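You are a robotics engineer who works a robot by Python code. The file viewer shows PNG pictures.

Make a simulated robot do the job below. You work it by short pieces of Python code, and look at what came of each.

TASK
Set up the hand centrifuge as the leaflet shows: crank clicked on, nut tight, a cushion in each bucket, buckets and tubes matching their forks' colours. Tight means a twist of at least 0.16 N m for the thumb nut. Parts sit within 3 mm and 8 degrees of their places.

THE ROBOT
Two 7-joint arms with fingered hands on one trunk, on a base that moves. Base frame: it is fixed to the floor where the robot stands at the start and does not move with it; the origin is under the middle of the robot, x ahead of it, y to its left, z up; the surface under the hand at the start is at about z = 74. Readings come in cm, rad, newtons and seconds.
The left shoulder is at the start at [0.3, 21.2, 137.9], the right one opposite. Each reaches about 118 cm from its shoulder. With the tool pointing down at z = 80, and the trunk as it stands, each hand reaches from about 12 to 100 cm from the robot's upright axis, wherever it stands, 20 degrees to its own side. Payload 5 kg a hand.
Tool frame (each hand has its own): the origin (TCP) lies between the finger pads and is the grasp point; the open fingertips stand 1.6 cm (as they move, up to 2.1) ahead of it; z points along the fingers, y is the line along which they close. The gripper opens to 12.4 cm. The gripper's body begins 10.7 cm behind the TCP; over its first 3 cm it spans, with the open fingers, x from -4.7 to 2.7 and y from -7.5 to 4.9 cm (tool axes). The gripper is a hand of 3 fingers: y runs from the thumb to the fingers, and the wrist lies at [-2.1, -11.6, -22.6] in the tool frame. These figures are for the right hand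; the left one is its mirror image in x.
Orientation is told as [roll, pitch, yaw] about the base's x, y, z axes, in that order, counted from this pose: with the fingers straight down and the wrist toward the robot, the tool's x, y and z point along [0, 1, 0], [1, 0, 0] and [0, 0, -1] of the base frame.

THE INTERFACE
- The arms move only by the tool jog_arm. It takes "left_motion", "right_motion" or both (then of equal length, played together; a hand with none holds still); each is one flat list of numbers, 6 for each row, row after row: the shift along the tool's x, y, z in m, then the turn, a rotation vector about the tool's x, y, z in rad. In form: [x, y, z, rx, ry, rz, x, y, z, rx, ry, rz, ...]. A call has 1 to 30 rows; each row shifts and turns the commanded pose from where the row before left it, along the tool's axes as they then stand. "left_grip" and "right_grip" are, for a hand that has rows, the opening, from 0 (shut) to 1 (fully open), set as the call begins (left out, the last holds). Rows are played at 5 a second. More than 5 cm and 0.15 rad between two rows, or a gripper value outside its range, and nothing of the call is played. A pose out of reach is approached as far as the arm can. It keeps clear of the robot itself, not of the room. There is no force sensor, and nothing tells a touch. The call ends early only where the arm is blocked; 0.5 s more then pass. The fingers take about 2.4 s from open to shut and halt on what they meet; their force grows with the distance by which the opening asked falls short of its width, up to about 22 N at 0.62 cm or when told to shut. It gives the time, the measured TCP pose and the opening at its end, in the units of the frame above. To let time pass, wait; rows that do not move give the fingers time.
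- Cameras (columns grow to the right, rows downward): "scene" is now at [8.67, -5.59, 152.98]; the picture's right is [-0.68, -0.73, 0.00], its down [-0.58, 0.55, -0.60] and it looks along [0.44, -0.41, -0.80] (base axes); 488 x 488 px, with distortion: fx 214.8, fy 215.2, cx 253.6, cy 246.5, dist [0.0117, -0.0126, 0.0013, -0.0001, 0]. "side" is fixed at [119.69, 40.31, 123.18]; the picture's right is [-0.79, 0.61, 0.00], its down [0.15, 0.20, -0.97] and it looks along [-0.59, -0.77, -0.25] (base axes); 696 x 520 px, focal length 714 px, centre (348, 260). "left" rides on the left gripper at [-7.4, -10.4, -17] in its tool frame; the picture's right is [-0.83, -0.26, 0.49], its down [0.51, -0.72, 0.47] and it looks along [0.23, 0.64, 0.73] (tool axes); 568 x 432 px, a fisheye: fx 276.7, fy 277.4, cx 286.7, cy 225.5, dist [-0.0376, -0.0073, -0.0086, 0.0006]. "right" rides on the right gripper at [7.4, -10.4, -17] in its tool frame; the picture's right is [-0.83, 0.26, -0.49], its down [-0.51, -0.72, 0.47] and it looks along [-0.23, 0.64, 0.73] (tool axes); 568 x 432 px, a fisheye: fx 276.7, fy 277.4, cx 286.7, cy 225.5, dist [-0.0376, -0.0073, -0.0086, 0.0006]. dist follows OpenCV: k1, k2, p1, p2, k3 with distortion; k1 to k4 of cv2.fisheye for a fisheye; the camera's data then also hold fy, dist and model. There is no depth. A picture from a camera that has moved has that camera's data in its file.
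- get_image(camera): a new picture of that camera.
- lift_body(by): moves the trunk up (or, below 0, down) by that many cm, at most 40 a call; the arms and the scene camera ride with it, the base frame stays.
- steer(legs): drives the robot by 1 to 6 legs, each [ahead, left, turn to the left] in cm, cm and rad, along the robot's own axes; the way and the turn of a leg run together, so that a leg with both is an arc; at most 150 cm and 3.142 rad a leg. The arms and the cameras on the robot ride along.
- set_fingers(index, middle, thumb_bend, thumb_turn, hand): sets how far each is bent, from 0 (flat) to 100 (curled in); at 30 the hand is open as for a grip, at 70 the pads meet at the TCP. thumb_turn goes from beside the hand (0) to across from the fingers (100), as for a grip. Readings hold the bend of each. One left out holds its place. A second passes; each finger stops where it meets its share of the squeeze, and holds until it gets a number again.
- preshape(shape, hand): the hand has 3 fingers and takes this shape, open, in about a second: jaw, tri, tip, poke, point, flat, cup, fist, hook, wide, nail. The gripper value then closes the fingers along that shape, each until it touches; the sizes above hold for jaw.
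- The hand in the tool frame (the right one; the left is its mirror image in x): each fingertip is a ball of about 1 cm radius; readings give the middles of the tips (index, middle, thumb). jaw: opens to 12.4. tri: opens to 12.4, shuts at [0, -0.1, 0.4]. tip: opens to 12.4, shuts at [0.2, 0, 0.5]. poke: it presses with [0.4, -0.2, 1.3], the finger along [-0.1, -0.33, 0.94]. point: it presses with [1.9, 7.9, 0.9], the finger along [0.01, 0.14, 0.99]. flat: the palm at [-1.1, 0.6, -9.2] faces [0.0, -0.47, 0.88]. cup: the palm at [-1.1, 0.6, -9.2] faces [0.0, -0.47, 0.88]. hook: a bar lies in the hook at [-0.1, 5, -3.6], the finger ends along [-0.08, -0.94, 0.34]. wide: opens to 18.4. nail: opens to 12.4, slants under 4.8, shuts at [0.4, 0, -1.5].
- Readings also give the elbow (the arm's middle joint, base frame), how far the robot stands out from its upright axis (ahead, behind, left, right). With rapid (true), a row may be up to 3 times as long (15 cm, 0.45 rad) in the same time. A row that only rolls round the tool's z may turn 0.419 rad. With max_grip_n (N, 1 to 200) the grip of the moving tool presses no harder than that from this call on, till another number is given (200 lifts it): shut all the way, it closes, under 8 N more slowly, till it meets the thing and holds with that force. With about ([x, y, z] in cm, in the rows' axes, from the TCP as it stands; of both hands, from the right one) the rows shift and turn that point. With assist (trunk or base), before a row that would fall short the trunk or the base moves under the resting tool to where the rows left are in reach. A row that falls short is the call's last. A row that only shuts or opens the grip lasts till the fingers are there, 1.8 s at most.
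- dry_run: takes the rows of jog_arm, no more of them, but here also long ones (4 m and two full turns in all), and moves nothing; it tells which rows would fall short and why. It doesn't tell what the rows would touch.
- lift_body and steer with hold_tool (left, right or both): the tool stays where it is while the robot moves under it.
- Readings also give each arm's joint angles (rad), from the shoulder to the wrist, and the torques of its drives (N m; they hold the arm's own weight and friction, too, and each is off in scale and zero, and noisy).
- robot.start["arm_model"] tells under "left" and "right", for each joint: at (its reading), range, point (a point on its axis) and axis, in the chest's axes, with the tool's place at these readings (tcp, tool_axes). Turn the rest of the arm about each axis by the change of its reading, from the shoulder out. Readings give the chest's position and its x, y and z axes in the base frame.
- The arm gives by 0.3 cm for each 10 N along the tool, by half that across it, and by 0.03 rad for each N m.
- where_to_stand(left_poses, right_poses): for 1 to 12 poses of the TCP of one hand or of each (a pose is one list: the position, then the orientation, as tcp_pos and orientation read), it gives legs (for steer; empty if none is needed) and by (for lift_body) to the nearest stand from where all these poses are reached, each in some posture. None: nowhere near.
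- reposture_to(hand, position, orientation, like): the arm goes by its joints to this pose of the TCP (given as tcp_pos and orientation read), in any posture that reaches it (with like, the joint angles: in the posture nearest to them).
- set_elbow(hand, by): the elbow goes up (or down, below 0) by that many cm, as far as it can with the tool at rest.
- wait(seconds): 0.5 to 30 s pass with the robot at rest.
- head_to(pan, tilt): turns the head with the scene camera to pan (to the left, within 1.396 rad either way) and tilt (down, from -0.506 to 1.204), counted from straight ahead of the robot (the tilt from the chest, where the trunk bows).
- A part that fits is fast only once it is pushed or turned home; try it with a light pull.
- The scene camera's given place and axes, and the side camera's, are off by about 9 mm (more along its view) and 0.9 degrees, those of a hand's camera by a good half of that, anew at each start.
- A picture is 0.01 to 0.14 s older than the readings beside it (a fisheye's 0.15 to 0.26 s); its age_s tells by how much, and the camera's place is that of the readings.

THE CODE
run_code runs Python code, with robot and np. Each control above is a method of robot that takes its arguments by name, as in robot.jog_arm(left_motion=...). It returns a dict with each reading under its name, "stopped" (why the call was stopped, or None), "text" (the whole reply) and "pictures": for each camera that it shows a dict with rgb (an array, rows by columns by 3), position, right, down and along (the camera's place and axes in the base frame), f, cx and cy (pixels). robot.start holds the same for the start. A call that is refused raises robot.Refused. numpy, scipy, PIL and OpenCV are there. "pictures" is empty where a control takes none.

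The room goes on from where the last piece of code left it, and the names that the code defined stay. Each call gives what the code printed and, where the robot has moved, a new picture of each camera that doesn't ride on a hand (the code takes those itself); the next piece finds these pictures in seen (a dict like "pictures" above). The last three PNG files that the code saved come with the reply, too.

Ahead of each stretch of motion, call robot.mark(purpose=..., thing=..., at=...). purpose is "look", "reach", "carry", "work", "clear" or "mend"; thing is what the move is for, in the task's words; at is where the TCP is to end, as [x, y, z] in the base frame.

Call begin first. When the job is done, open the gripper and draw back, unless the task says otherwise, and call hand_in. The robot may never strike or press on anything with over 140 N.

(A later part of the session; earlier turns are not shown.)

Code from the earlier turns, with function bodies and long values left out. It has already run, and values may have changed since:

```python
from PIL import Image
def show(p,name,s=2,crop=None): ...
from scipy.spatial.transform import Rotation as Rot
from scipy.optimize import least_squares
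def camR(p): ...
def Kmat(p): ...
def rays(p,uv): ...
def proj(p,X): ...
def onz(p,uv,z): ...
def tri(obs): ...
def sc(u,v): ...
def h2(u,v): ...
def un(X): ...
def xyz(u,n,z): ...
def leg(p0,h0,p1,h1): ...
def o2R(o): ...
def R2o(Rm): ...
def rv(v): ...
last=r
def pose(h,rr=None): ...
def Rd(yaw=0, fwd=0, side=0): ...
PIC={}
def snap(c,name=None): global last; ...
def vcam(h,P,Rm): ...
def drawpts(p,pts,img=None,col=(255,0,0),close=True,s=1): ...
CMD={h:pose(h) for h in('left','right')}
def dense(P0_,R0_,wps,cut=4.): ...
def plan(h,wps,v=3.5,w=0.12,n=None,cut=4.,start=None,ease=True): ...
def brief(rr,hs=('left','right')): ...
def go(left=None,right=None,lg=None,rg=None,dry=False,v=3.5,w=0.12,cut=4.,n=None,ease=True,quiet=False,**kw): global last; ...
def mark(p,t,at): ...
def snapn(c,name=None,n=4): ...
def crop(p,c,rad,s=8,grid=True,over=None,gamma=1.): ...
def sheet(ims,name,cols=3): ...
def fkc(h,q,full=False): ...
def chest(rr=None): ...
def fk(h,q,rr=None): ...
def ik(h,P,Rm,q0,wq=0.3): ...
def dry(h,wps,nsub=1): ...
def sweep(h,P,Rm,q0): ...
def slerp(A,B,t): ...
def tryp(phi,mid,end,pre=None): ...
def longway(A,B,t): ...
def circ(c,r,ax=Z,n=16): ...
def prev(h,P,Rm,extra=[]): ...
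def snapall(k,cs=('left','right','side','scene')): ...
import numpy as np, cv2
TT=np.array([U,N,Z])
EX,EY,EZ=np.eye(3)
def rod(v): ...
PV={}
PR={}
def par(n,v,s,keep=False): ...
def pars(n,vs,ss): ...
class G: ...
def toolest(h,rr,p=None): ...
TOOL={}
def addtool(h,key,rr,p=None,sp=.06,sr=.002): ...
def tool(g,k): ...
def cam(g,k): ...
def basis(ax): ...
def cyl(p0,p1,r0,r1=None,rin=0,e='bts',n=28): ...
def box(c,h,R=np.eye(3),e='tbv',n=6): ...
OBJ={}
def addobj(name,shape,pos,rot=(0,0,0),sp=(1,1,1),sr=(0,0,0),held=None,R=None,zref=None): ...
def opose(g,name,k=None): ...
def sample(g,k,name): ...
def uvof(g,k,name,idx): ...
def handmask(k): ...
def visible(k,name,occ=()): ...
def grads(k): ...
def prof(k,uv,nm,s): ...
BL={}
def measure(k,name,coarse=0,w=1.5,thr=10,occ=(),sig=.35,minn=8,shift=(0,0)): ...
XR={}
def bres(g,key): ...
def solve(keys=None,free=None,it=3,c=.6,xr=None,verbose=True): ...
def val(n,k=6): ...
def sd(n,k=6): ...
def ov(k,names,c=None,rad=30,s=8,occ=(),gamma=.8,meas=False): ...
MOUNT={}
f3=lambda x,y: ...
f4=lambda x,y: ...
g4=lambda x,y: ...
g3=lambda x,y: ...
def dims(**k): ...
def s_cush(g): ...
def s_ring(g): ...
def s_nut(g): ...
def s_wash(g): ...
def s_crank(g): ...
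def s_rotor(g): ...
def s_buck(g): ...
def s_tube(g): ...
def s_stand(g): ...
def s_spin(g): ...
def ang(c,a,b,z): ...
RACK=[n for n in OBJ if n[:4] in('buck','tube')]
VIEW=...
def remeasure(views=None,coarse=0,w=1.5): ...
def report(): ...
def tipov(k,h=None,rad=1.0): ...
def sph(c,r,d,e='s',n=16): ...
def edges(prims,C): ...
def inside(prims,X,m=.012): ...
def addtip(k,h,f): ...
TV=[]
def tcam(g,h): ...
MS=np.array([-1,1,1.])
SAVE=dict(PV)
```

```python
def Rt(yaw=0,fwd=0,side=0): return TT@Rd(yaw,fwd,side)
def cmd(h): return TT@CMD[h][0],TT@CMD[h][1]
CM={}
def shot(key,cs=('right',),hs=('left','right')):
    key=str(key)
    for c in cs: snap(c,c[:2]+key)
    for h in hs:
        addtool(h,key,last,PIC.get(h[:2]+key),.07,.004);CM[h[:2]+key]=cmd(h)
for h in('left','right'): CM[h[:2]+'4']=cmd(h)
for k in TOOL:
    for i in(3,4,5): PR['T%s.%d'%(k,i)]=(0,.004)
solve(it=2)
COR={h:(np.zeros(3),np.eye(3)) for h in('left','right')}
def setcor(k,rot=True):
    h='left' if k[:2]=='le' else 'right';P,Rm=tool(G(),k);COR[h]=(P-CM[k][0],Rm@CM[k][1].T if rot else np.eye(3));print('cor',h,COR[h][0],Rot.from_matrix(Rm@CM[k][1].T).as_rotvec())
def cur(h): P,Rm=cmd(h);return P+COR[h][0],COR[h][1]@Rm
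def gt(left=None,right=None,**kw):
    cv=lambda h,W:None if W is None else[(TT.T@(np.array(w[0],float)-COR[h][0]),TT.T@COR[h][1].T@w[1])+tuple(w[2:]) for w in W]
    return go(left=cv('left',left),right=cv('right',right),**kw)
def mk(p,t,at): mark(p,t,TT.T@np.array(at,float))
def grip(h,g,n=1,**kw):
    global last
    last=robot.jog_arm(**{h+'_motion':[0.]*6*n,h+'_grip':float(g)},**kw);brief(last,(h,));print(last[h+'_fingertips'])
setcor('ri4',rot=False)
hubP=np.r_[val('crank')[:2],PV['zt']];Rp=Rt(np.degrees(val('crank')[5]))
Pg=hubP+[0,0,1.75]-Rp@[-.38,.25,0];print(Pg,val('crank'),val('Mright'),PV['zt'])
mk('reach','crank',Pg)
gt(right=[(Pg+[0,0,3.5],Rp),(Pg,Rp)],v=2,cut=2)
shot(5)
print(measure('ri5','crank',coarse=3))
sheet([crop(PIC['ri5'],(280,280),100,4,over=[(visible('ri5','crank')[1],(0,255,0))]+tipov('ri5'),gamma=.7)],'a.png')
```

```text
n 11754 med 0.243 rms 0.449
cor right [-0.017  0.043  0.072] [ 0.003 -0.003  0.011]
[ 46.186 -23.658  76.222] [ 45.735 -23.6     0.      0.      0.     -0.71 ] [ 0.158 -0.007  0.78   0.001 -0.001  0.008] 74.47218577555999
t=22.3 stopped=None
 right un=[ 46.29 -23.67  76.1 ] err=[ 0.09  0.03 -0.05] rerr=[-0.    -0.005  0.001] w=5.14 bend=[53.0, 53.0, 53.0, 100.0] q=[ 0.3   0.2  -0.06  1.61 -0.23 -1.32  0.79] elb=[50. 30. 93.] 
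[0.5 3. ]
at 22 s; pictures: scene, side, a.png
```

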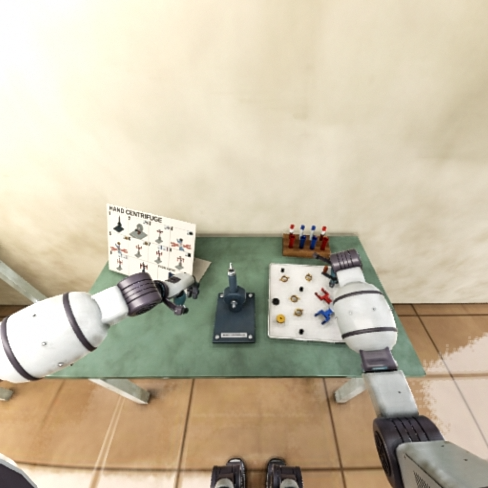

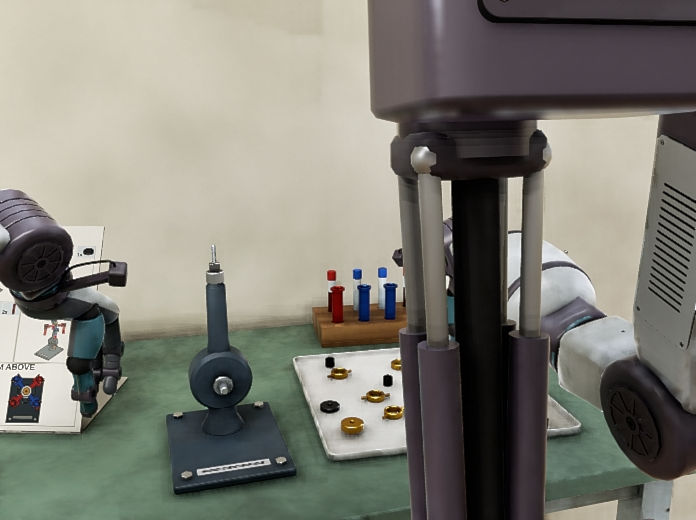

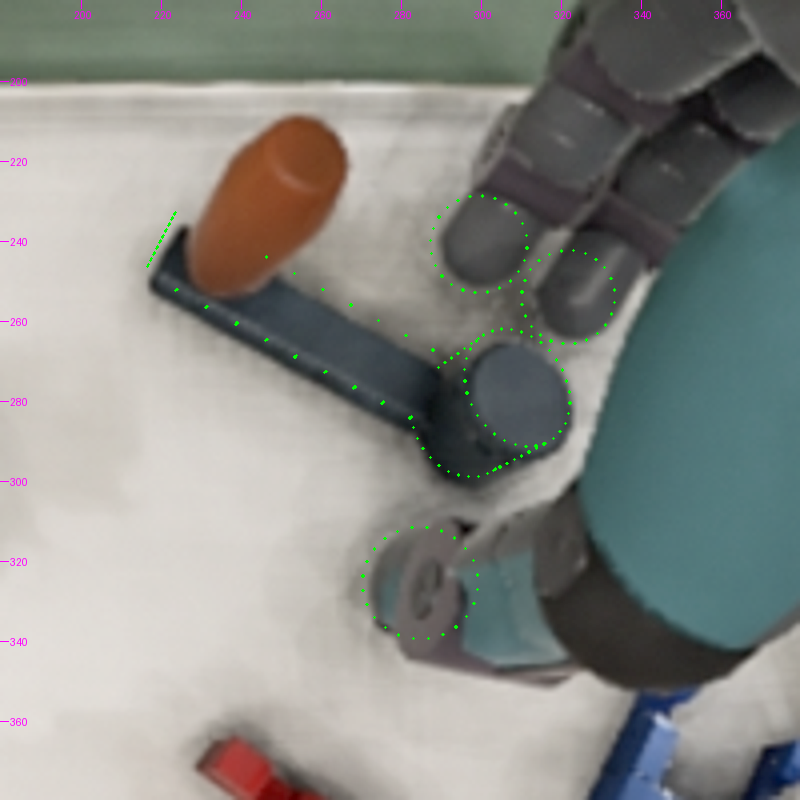

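```python
def local(k,names,coarse=5,occ=(),free=None,ws=(1.5,1.2),verbose=False):
    fr=free or(lambda n:n.startswith('T'+k+'.'))
    for n in names: measure(k,n,coarse=coarse,occ=RACK if n in RACK else occ)
    solve([(k,n) for n in names],fr,it=3,verbose=False)
    for w in ws:
        for n in names: measure(k,n,w=w,occ=RACK if n in RACK else occ)
        solve([(k,n) for n in names],fr,it=3,verbose=verbose)
VIEW['ri5']=['crank','ring1','ring0','cush0','cush1','rotor']+RACK
local('ri5',VIEW['ri5'],verbose=True);print(val('Tri5'))
for f in(0,1,2): nm=addtip('ri5','right',f);measure('ri5',nm,coarse=2,thr=6,sig=.5)
solve(it=3);remeasure(['ri4','ri5'],w=1.2);solve(it=3)
for n in['Mleft','Mright','Mside','crank','stand','rotor']: print(n,val(n),sd(n))
for k in TOOL: print(k,val('T'+k))
print(PV['zt'],PV['Fright'])
P,Rm=tool(G(),'ri5');print(Rm.T@(opose(G(),'crank')[0]-P))
sheet([ov('ri5',VIEW['ri5'],(220,216),(220,216),3)],'a.png')
```

```text
n 802 med 0.261 rms 0.476
n 788 med 0.253 rms 0.426
[-0.003 -0.233  0.069 -0.003  0.001 -0.003]
n 12588 med 0.24 rms 0.451
n 12584 med 0.241 rms 0.451
Mleft [-0.004 -0.626 -0.155  0.001  0.004  0.007] [0.063 0.064 0.094 0.002 0.002 0.002]
Mright [ 0.192  0.028  0.831  0.001 -0.001  0.008] [0.051 0.06  0.096 0.002 0.002 0.002]
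Mside [ 0.161 -0.411 -0.647 -0.002 -0.002  0.002] [0.14  0.23  0.144 0.001 0.001 0.   ]
crank [ 45.76  -23.557   0.      0.      0.     -0.71 ] [0.042 0.049 0.    0.    0.    0.003]
stand [ 88.696 -11.462  82.48    0.      0.      0.006] [0.039 0.053 0.089 0.    0.    0.001]
rotor [ 49.734 -10.86    0.      0.      0.     -0.989] [0.037 0.048 0.    0.    0.    0.001]
le0 [-0.062 -0.134  0.004 -0.003 -0.001 -0.001]
le1 [-0.01  -0.019 -0.045 -0.001  0.     0.001]
le2 [0. 0. 0. 0. 0. 0.]
le3 [ 0.002  0.029 -0.085  0.001 -0.003  0.   ]
le4 [ 0.075 -0.009  0.061 -0.002 -0.    -0.   ]
ri0 [-0.024  0.035 -0.136  0.002 -0.001 -0.002]
ri1 [ 0.051 -0.042 -0.034  0.    -0.001 -0.002]
ri3 [-0.091  0.033 -0.013  0.004  0.001 -0.002]
ri4 [-0.023  0.129  0.101 -0.001  0.002  0.009]
le5 [0. 0. 0. 0. 0. 0.]
ri5 [-0.    -0.159  0.061 -0.002  0.001 -0.003]
74.42929690920151 -0.0014222983912583742
[-0.542  0.156  1.726]
at 22 s; pictures: a.png
```

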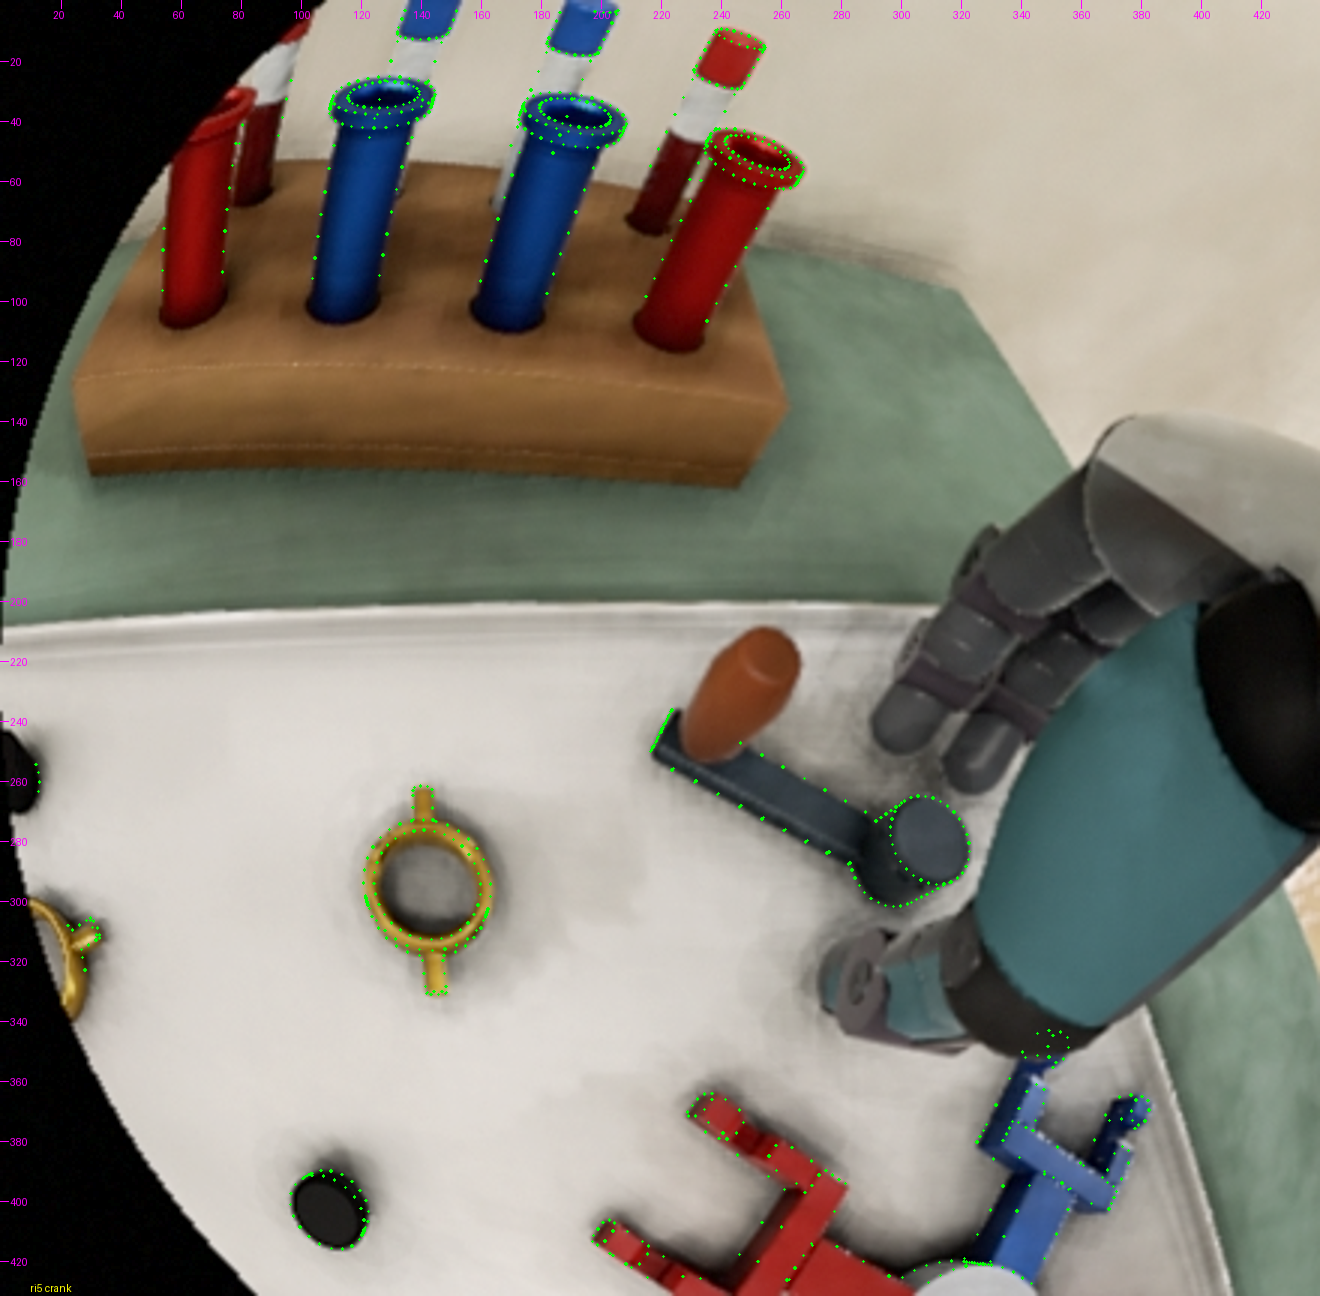

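```python
grip('right',0)
shot(6)
mk('carry','crank',[88.7,-3,82.5])
P,Rm=cur('right');gt(right=[(P+[0,0,4],Rm)],v=2)
shot(7)
sheet([crop(PIC[k],(280,270),80,5,over=tipov(k),gamma=.7) for k in('ri6','ri7')],'a.png')
```

```text
t=24.2 stopped=None
 right un=[ 46.27 -23.67  76.11] err=[ 0.06  0.03 -0.04] rerr=[-0.002 -0.004  0.001] w=1.37 bend=[68.0, 66.0, 65.0, 100.0] q=[ 0.3   0.2  -0.06  1.61 -0.23 -1.32  0.79] elb=[50. 30. 93.] 
[[0.9, 1.31, 0.51], [-1.54, 1.59, 0.48], [0.14, -1.88, 0.34]]
t=25.4 stopped=None
 right un=[ 46.12 -23.69  80.22] err=[-0.08  0.01  0.07] rerr=[ 0.004 -0.001 -0.   ] w=1.33 bend=[68.0, 66.0, 65.0, 100.0] q=[ 0.32  0.21 -0.05  1.68 -0.22 -1.4   0.75] elb=[50. 30. 93.]
at 25 s; pictures: scene, side, a.png
```

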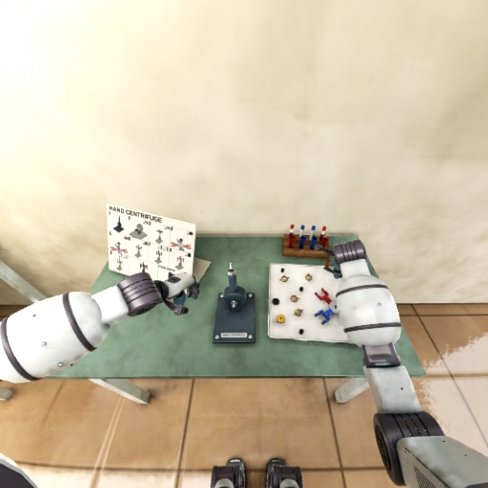

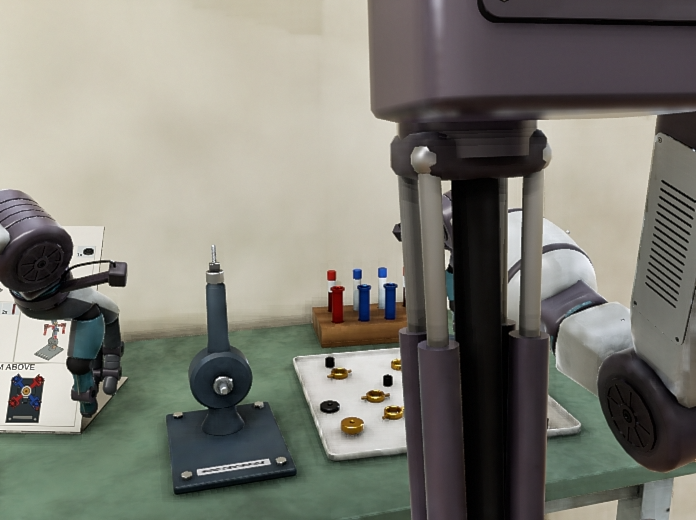

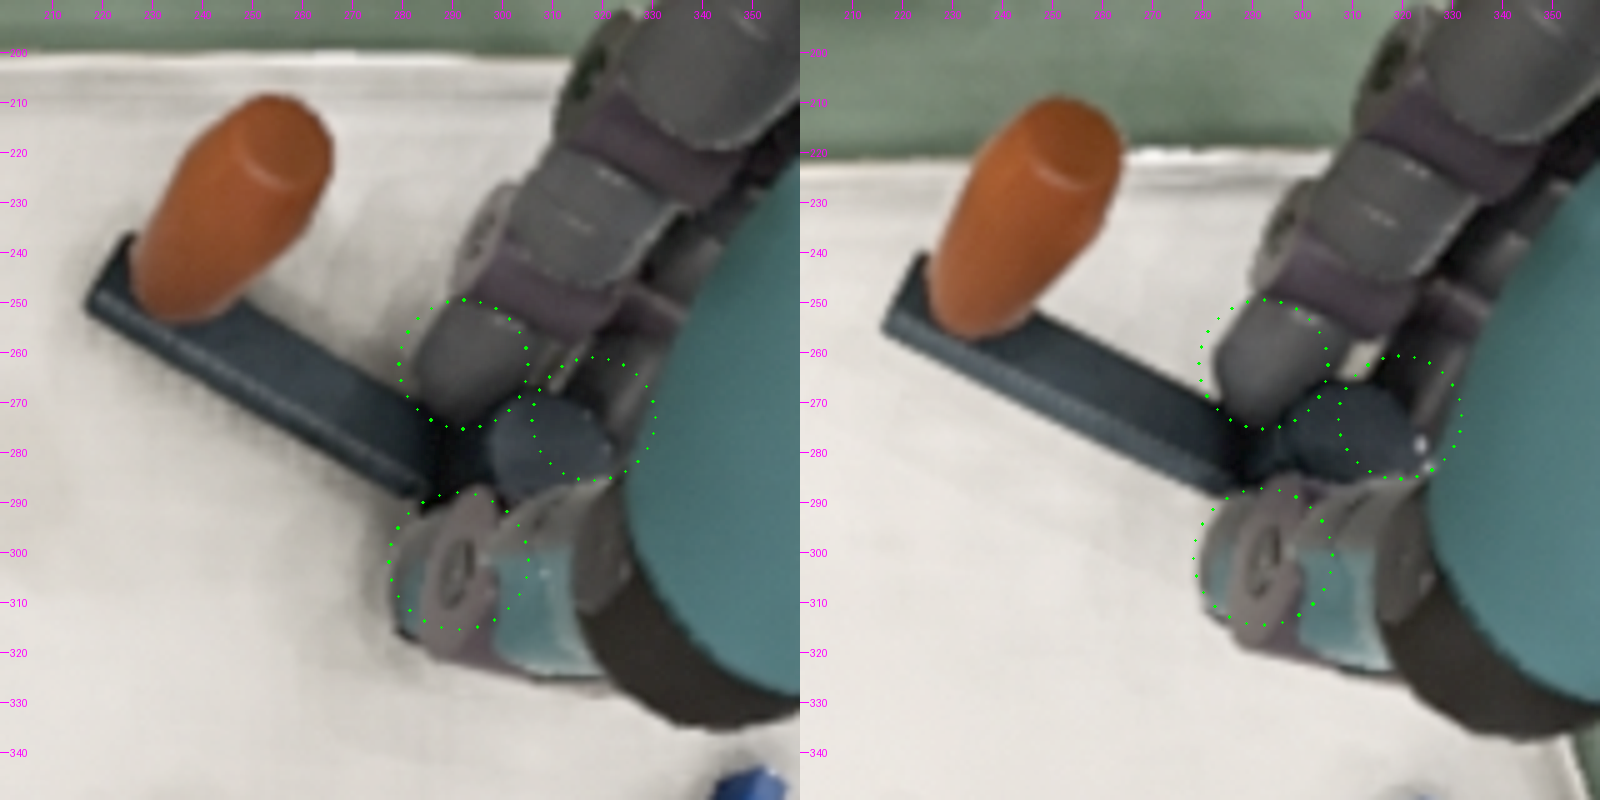

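```python
def addhand(h,key,rr=None):
    rr=rr or last;nm='H'+h[:2]+str(key);T=np.array(rr[h+'_fingertips']);sg=np.array([1 if h=='right' else -1,1,1.]);pr=[]
    def chain(pts):
        for (a,ra),(b,rb) in zip(pts,pts[1:]): pr.append(cyl(a,b,ra,rb,e=''))
        for a,ra in pts: pr.append(sph(a,ra,EZ,e=''))
    for f in(0,1):
        t=T[f]+sg*[-.09,0,0];k=np.array([t[0],3.6,-8.5]);chain([(t,.98),(t+(k-t)*.2+[0,.1,0],1.15),(t+(k-t)*.5+[0,.6,0],1.25),(k,1.5)])
    t=T[2]+sg*[-.17,-.06,-.1];k=sg*[-.6,-4.2,-8.5];chain([(t,1.2),(t+(k-t)*.2,1.55),(t+(k-t)*.45+[0,-.3,0],1.6),(k,2.5),(sg*[-1,-3,-12],3)])
    addobj(nm,lambda g,pr=pr:pr,[0,0,0],sp=(0,0,0),held=h);return nm
def handov(k,nm):
    g=G();P,Rm=opose(g,nm,k);c=cam(g,k);o=[]
    for s in OBJ[nm]['shape'](g):
        if s['t']=='s': X=P+Rm@s['c'];d=X-c['position'];o.append((proj(c,circ(X,s['r'],d/np.linalg.norm(d),24)),(0,200,255)))
    return o
dims(caz=(.55,.2),cat=(.27,.1),caw=(.65,.1),cl=(6.0,.3),cle=(6.9,.3),k0=(.6,.15),k1=(.85,.15),k2=(.6,.15),kz=(3.4,.5),khh=(4.9,.4))
def s_crank(g):
    L=g('cl');z0=g('caz')+g('cat');E=g('cle');zm=(z0+g('kz'))/2;rm=g('k0')*.3+g('k1')*.7
    return [cyl([0,0,0],[0,0,g('hh')],g('hr'),n=32),box([E/2,0,g('caz')],[E/2,g('caw'),g('cat')],e='tb',n=14),cyl([L,0,z0],[L,0,zm],g('k0'),rm,e='s',n=20),cyl([L,0,zm],[L,0,g('kz')],rm,g('k1'),e='s',n=20),cyl([L,0,g('kz')],[L,0,g('khh')],g('k1'),g('k2'),e='st',n=20)]
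OBJ['crank']['shape']=s_crank
ck=[k for k in VIEW if 'crank' in VIEW[k]]
cd=('crank','caz','cat','caw','cl','k0','k1','k2','kz','khh','hh','hr')
for w in(3,2,1.5,1.2):
    for k in ck: measure(k,'crank',w=w)
    solve([(k,'crank') for k in ck],lambda n:n.startswith(cd))
print({n:round(PV[n],2) for n in PV if n.startswith(cd)})
def hold(name,obj,k,sp=.3,sr=(.15,.15,.15),h='right'):
    g=G();P,Rm=tool(g,k);a,b=opose(g,obj,k);addobj(name,OBJ[obj]['shape'],Rm.T@(a-P),sp=(sp,)*3,sr=sr,held=h,R=Rm.T@b)
hold('crankH','crank','ri5')
H7=addhand('right',7)
for w in(4,3,2,1.2):
    measure('ri7','crankH',w=w,occ=[H7]);solve([('ri7','crankH')],lambda n:n.startswith('crankH'))
print(val('crankH'),sd('crankH'))
sheet([ov(k,'crank',None,60,4,gamma=.7) for k in('ri5','ri4','si0')]+[ov('ri7','crankH',None,60,4,occ=[H7],gamma=.7),crop(PIC['ri7'],(320,280),80,3,over=handov('ri7',H7),gamma=.7)],'a.png')
```

```text
n 1470 med 0.264 rms 0.824
n 1456 med 0.225 rms 0.568
n 1420 med 0.216 rms 0.446
n 1394 med 0.214 rms 0.398
{'hr': np.float64(1.18), 'hh': np.float64(2.02), 'cl': np.float64(6.0), 'caz': np.float64(0.31), 'cat': np.float64(0.25), 'caw': np.float64(0.7), 'khh': np.float64(5.0), 'crank.0': np.float64(45.74), 'crank.1': np.float64(-23.57), 'crank.2': 0.0, 'crank.3': 0.0, 'crank.4': 0.0, 'crank.5': np.float64(-0.72), 'cle': np.float64(6.99), 'k0': np.float64(0.68), 'k1': np.float64(0.91), 'k2': np.float64(0.7), 'kz': np.float64(3.94)}
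n 114 med 0.324 rms 1.227
n 110 med 0.192 rms 0.909
n 99 med 0.161 rms 0.504
n 97 med 0.168 rms 0.307
[-0.637  0.101  1.667  0.051 -0.039 -0.021] [0.012 0.047 0.075 0.006 0.004 0.005]
at 25 s; pictures: a.png
```

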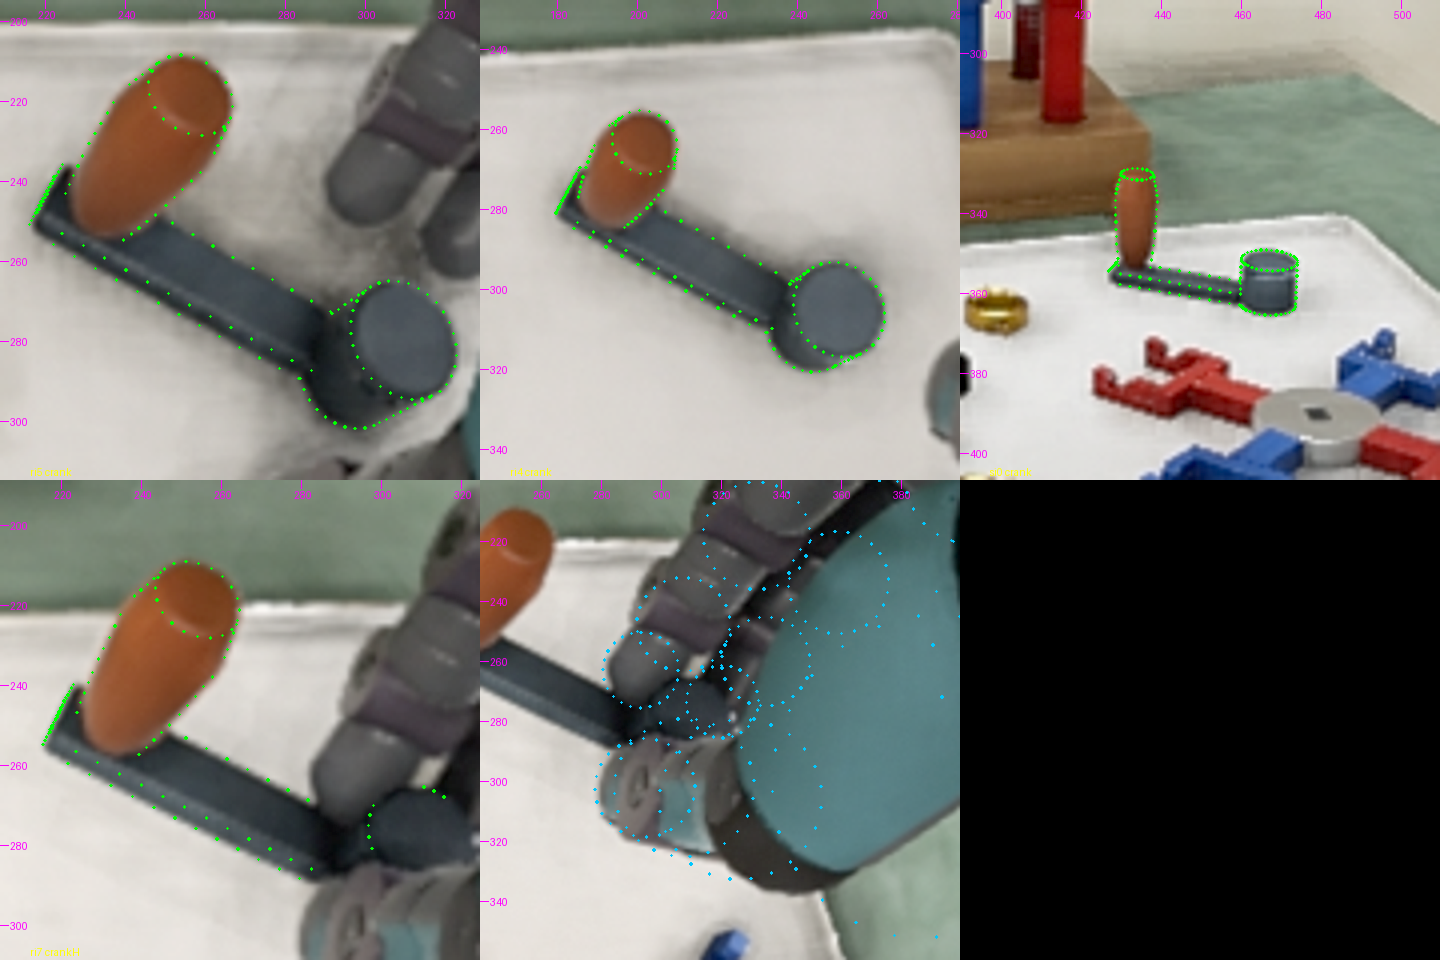

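```python
def hsph(h,w=2.):
    o=[]
    for x in(.85,-1.55):
        for t in np.linspace(0,1,5): o.append([x,(w/2+.9)*(1-t)+(3.6+w*.25)*t,.5-9*t,1.+.6*t])
    for t,r_ in zip(np.linspace(0,1,5),[1.15,1.5,1.6,2.2,2.5]): o.append([-.4*t,-(w/2+1)*(1-t)-(4.2+w*.1)*t,.4-9*t,r_])
    o+=[[-.8,1.5,-11,3],[-1,-3,-13,3.6],[-1.5,-6.5,-17,4.5],[-2.1,-11.6,-22.6,5],[7.4,-10.4,-17.5,2.6],[3.5,-9,-18,2]]
    o=np.array(o);o[:,0]*=1 if h=='right' else -1;return o
def segd(X,a,b): a=np.array(a,float);b=np.array(b,float);t=np.clip((X-a)@(b-a)/((b-a)@(b-a)),0,1);return np.linalg.norm(X-a-t[:,None]*(b-a),axis=1)
OBS={'column':[([88.7,-11.5,76],[88.7,-11.5,100.8],1.4)],'gear':[([88.7,-11.5,82.5],[88.7,-11.4,82.5],4.4)],'rack':[([63.9,-41,83],[48.9,-39.7,83],2),([63.3,-47.4,85],[48.3,-46,85],1.5)],
     'leaf':[(np.array([108,-17,74])*(1-s)+np.array([104.5,-28,102])*s,np.array([148,-30,74])*(1-s)+np.array([145,-41,102])*s,1) for s in np.linspace(0,1,9)]}
def clear(h,W,w=2.,skip=(),other=True,wo=4.,start=None):
    st=start or cur(h);d,_=dense(st[0],st[1],W);S=hsph(h,w);res={}
    oh='left' if h=='right' else 'right';P2,R2=cur(oh);S2=hsph(oh,wo);X2=P2+S2[:,:3]@R2.T
    for j,(P,Rm) in enumerate(d[::3]+[d[-1]]):
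        X=P+S[:,:3]@Rm.T;c={n:np.min([segd(X,a,b)-r_ for a,b,r_ in o],0)-S[:,3] for n,o in OBS.items() if n not in skip}
        c['table']=np.where(X[:,1]<11.5+S[:,3],X[:,2]-S[:,3]-74.4,99);c['wall']=X[:,1]-S[:,3]+55
        if other: c['other']=(np.linalg.norm(X[:,None]-X2[None],axis=-1)-S2[None,:,3]).min(1)-S[:,3]
        for n,v_ in c.items():
            if n not in res or v_.min()<res[n][0]: res[n]=(round(float(v_.min()),1),int(v_.argmin()),P.round(0).tolist())
    print({n:v_ for n,v_ in res.items() if v_[0]<8})
def inhand(name): return opose(G(),name)
def toolfor(name,P,Rm):
    a,b=inhand(name);Rr=Rm@b.T;return P-Rr@a,Rr
SP,SR=opose(G(),'stand');RC=SR@np.array([-EX,EZ,EY]).T
def crankpose(gap): return toolfor('crankH',SP+SR@[0,PV['Sy']+gap,0],RC)
COR['right']=(np.zeros(3),np.eye(3))
P,Rm=cur('right');Pe,Re=crankpose(2.5);print(Pe,Re)
W=[(P+[1,1,7],longway(Rm,Re,.06)),(np.array([55,-16,91.]),longway(Rm,Re,.27)),(np.array([66,-6,91.]),longway(Rm,Re,.5)),(np.array([78,2,89.]),longway(Rm,Re,.75)),(Pe+[0,2,.5],longway(Rm,Re,.97)),(Pe,Re)]
clear('right',W);gt(right=W,dry=True,w=.135)
def dryt(h,W): return dry(h,[(TT.T@(np.array(w[0],float)-COR[h][0]),TT.T@COR[h][1].T@w[1]) for w in W])
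dryt('right',W+[crankpose(-1.9)])
```

```text
[88.079 -2.428 82.657] [[-0.999  0.013 -0.038]
 [ 0.039  0.049 -0.998]
 [-0.011 -0.999 -0.05 ]]
{'column': (6.0, 10, [88.0, -2.0, 83.0]), 'gear': (3.2, 10, [88.0, -2.0, 83.0]), 'table': (3.0, 4, [88.0, -2.0, 83.0])}
29 every row is in reach
right fingertips at the last pose, as now bent (base frame): [[80.2, -34.2, 81.4], [82.6, -35.1, 81.1], [80.9, -34.4, 84.5]]
every row is in reach
right fingertips at the last pose, as now bent (base frame): [[78.7, -38.3, 81.3], [81.0, -39.1, 81.1], [79.4, -38.5, 84.5]]
at 25 s; pictures: scene, side
```

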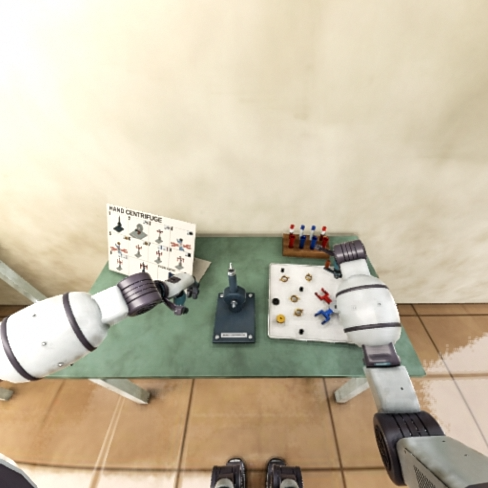

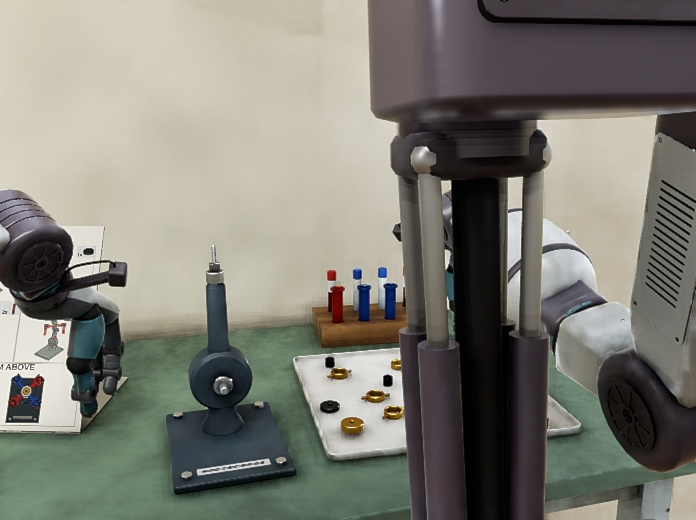

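```python
W[-1]=crankpose(2.0)
mk('carry','crank',W[-1][0])
gt(right=W,w=.13)
shot(8,('right','left','side'))
sheet([Image.fromarray(PIC[k]['rgb']).resize((852,648),Image.LANCZOS) for k in('le8','ri8')],'a.png',2)
```

```text
t=31.8 stopped=None
 right un=[87.99 -2.79 82.81] err=[-0.09  0.13  0.15] rerr=[-0.002 -0.001  0.003] w=1.22 bend=[68.0, 66.0, 65.0, 100.0] q=[ 0.7   0.34 -1.65  1.94 -0.32 -1.64 -1.48] elb=[47. 18. 99.]
at 32 s; pictures: scene, side, a.png
```

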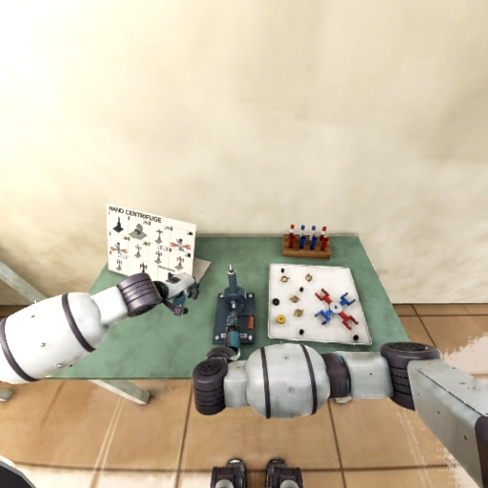

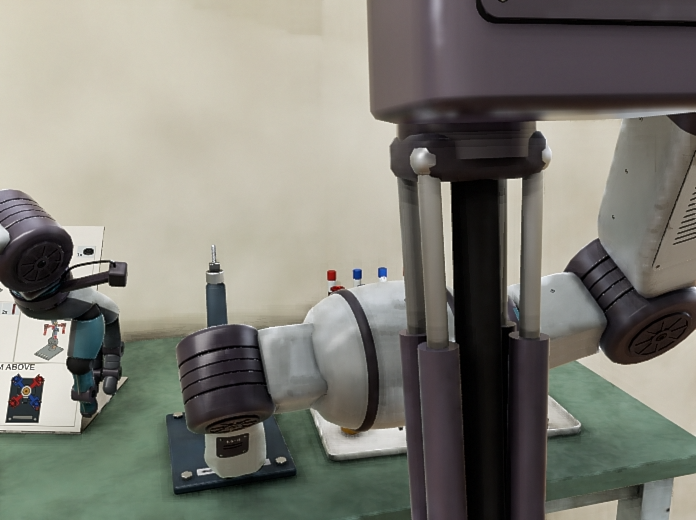

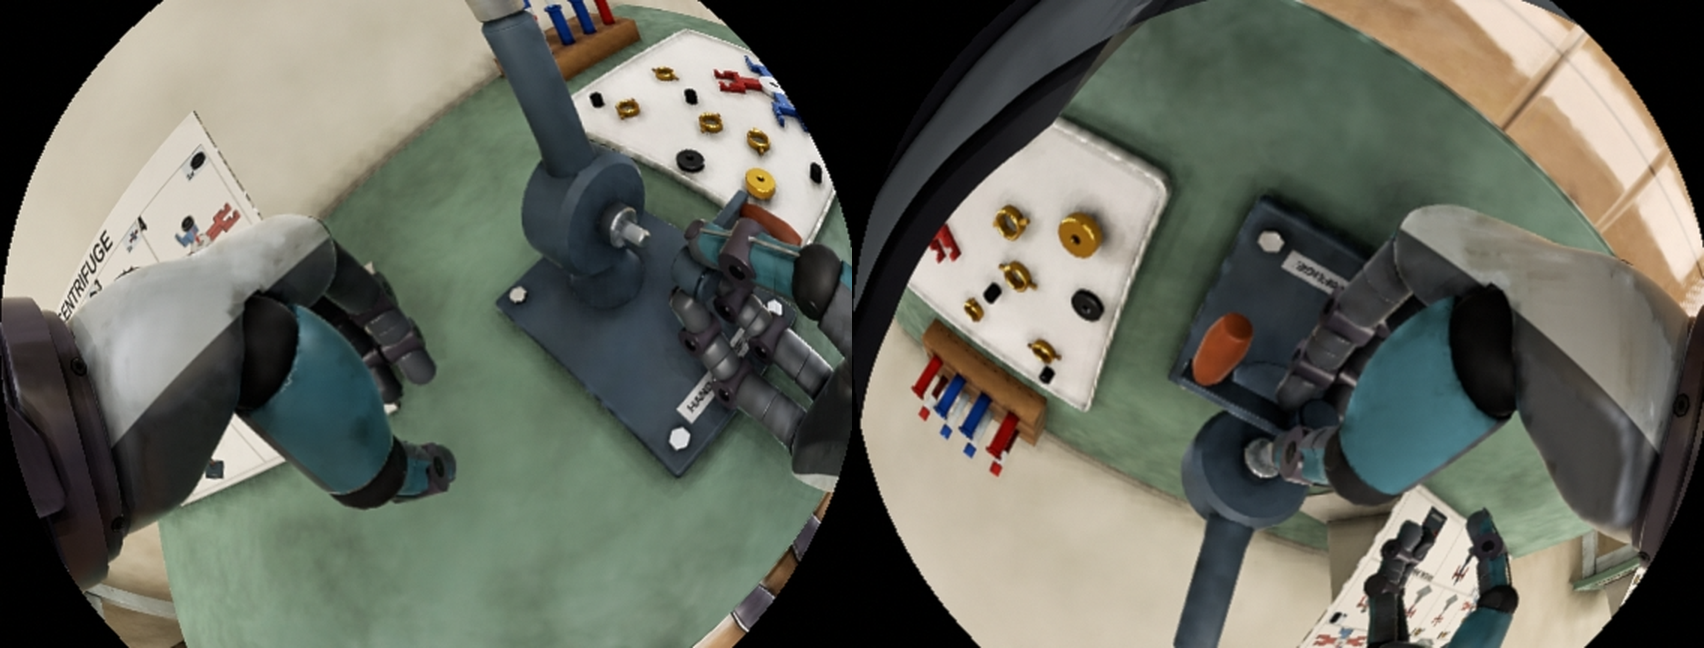

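```python
H8=addhand('right',8)
VIEW['le8']=['stand','nut','wash','cush0','cush1','ring0','ring1','ring2','ring3'];VIEW['ri8']=['stand','nut','wash','cush0','cush1','ring0','ring1','ring2','ring3']+RACK
local('le8',VIEW['le8'],occ=[H8,'crankH'],verbose=True);local('ri8',VIEW['ri8'],occ=[H8,'crankH'],verbose=True);print(val('Tle8'),val('Tri8'))
BL.pop(('ri7','crankH'),None)
for w in(4,3,2,1.2):
    for k in('ri8','le8'): measure(k,'crankH',w=w,occ=[H8],thr=6)
    solve([('ri8','crankH'),('le8','crankH')],lambda n:n.startswith('crankH'))
print(val('crankH'),sd('crankH'))
sheet([ov('le8',['crankH','stand'],(470,165),75,6,occ=[H8],gamma=.6),ov('ri8',['crankH','stand'],(270,275),75,6,occ=[H8],gamma=.6)],'a.png')
```

```text
n 857 med 0.234 rms 0.54
n 834 med 0.22 rms 0.475
n 1402 med 0.288 rms 0.554
n 1380 med 0.275 rms 0.488
[-0.03   0.026 -0.02   0.001 -0.    -0.001] [ 0.145  0.318 -0.06  -0.001 -0.014 -0.02 ]
n 188 med 0.827 rms 1.517
n 190 med 0.805 rms 1.027
n 184 med 0.793 rms 0.895
n 169 med 0.661 rms 0.737
[-0.625 -0.053  1.582  0.052 -0.012  0.006] [0.012 0.027 0.021 0.005 0.004 0.006]
at 32 s; pictures: a.png
```

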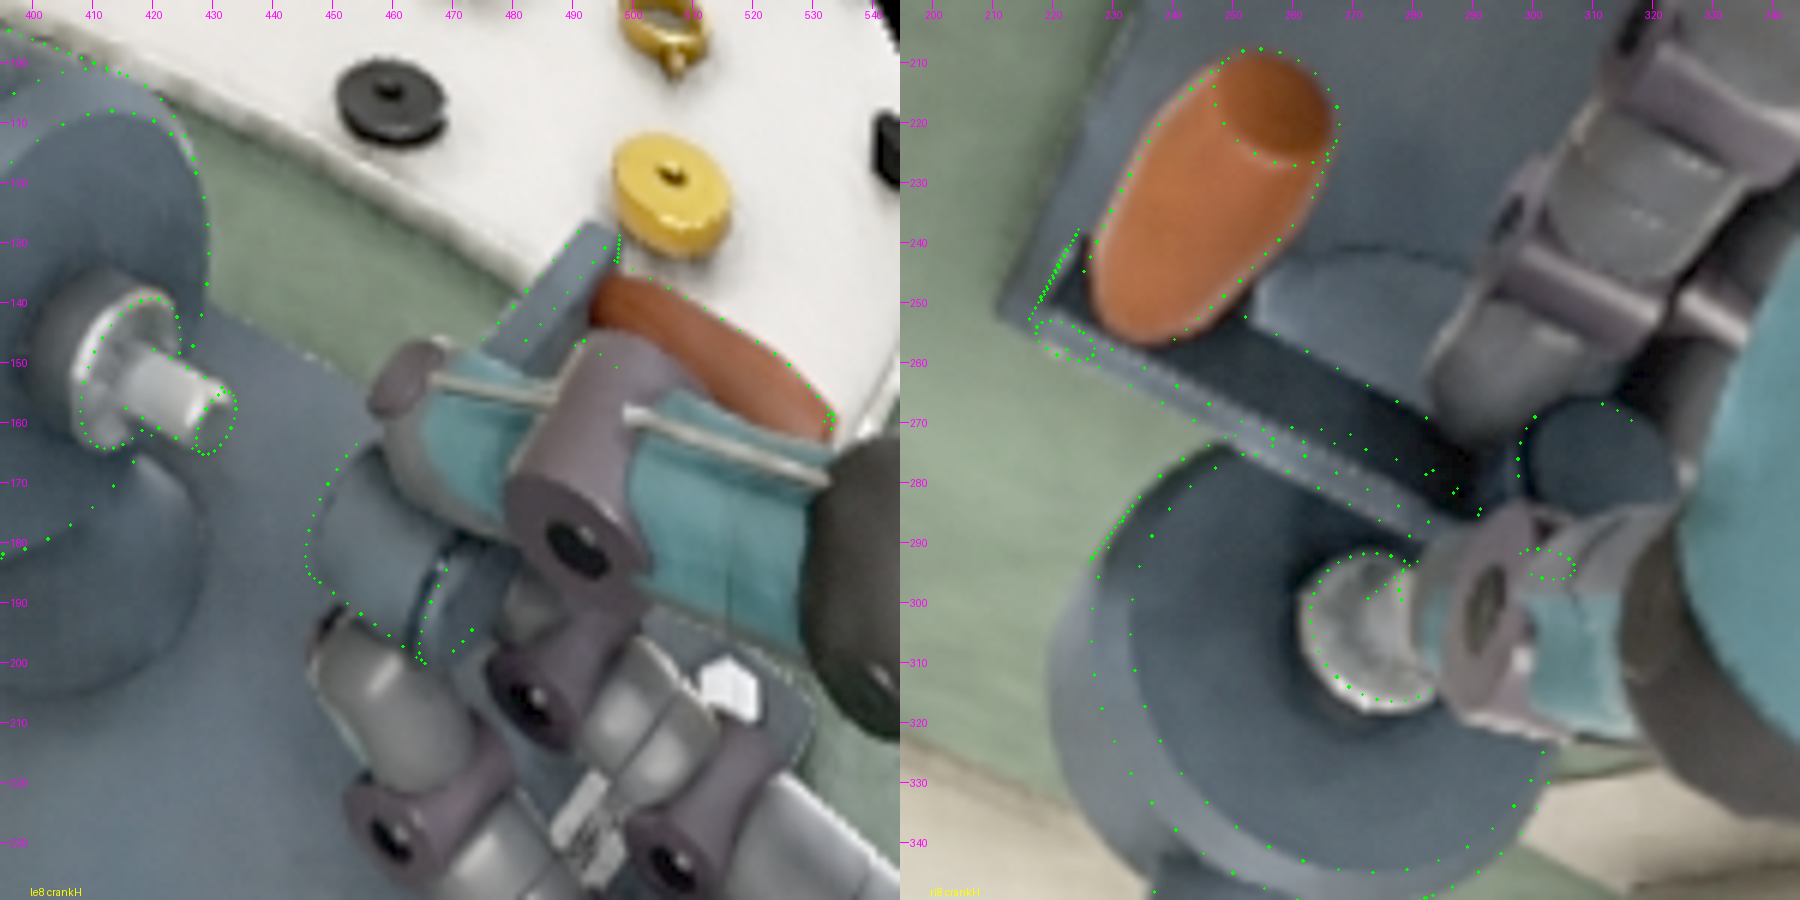

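```python
for k in('ri8','le8'):
    for f in(0,1,2):
        nm=addtip(k,'right',f)
        if k=='ri8' and f==1: continue
measure('le8','tpri81',coarse=2,thr=6,sig=.6);measure('ri8','tpri80',thr=6,sig=.6)
for rep in range(2):
    solve(it=3)
    for k in('ri8','le8'):
        measure(k,'crankH',w=1.5,occ=[H8],thr=6)
        for n in VIEW[k]: measure(k,n,w=1.3,occ=[H8,'crankH']+(RACK if n in RACK else []))
solve(it=3)
for n in['Mleft','Mright','Mside','crankH','stand','rotor']: print(n,val(n),sd(n))
for k in TOOL: print(k,val('T'+k))
def relto(name,k,P0_,R0_):
    P,Rm=opose(G(),name,k);return R0_.T@(P-P0_),Rot.from_matrix(R0_.T@Rm).as_rotvec()
SP,SR=opose(G(),'stand');RC=SR@np.array([-EX,EZ,EY]).T
print(relto('crankH','ri8',SP+SR@[0,PV['Sy'],0],RC),PV['zt'])
print([np.median(np.abs(bres(G(),(k,'crankH')))) for k in('ri8','le8')])
sheet([ov('le8',['crankH','stand'],(470,165),75,6,occ=[H8],gamma=.6),ov('ri8',['crankH','stand'],(270,275),75,6,occ=[H8],gamma=.6)],'a.png')
```

```text
n 15544 med 0.242 rms 0.459
n 15572 med 0.243 rms 0.464
n 15575 med 0.243 rms 0.464
Mleft [-0.009 -0.57  -0.211  0.001  0.004  0.007] [0.057 0.058 0.071 0.002 0.002 0.002]
Mright [ 0.172  0.071  0.695  0.    -0.002  0.012] [0.045 0.053 0.066 0.002 0.002 0.002]
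Mside [ 0.139 -0.525 -0.634 -0.002 -0.002  0.002] [0.123 0.219 0.122 0.001 0.001 0.   ]
crankH [-0.64  -0.07   1.405  0.05  -0.018  0.016] [0.037 0.048 0.061 0.006 0.004 0.006]
stand [ 88.667 -11.528  82.561   0.      0.      0.007] [0.034 0.047 0.056 0.    0.    0.001]
rotor [ 49.734 -10.917   0.      0.      0.     -0.989] [0.032 0.045 0.    0.    0.    0.001]
le0 [-0.122 -0.197 -0.016 -0.003 -0.001 -0.001]
le1 [-0.007 -0.018 -0.038 -0.001  0.     0.001]
le2 [0. 0. 0. 0. 0. 0.]
le3 [-0.018  0.008 -0.087  0.    -0.003  0.001]
le4 [ 0.058 -0.028  0.068 -0.002  0.     0.   ]
ri0 [-0.057 -0.037 -0.124 -0.001 -0.002 -0.   ]
ri1 [ 0.047 -0.038 -0.032 -0.     0.002 -0.   ]
ri3 [-0.097  0.018 -0.027  0.004  0.004  0.   ]
ri4 [-0.018  0.115  0.091  0.     0.004  0.011]
le5 [0. 0. 0. 0. 0. 0.]
ri5 [ 0.008 -0.178  0.047  0.     0.003 -0.   ]
le6 [0. 0. 0. 0. 0. 0.]
ri6 [0. 0. 0. 0. 0. 0.]
le7 [0. 0. 0. 0. 0. 0.]
ri7 [0. 0. 0. 0. 0. 0.]
le8 [-0.049  0.01  -0.01   0.001 -0.    -0.001]
ri8 [ 0.118  0.133  0.037 -0.001 -0.011 -0.016]
(array([-0.101,  0.262,  2.682]), array([ 0.003, -0.038, -0.049])) 74.53705750795366
[np.float64(0.5456464737760228), np.float64(0.4598826851587259)]
at 32 s; pictures: a.png
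```

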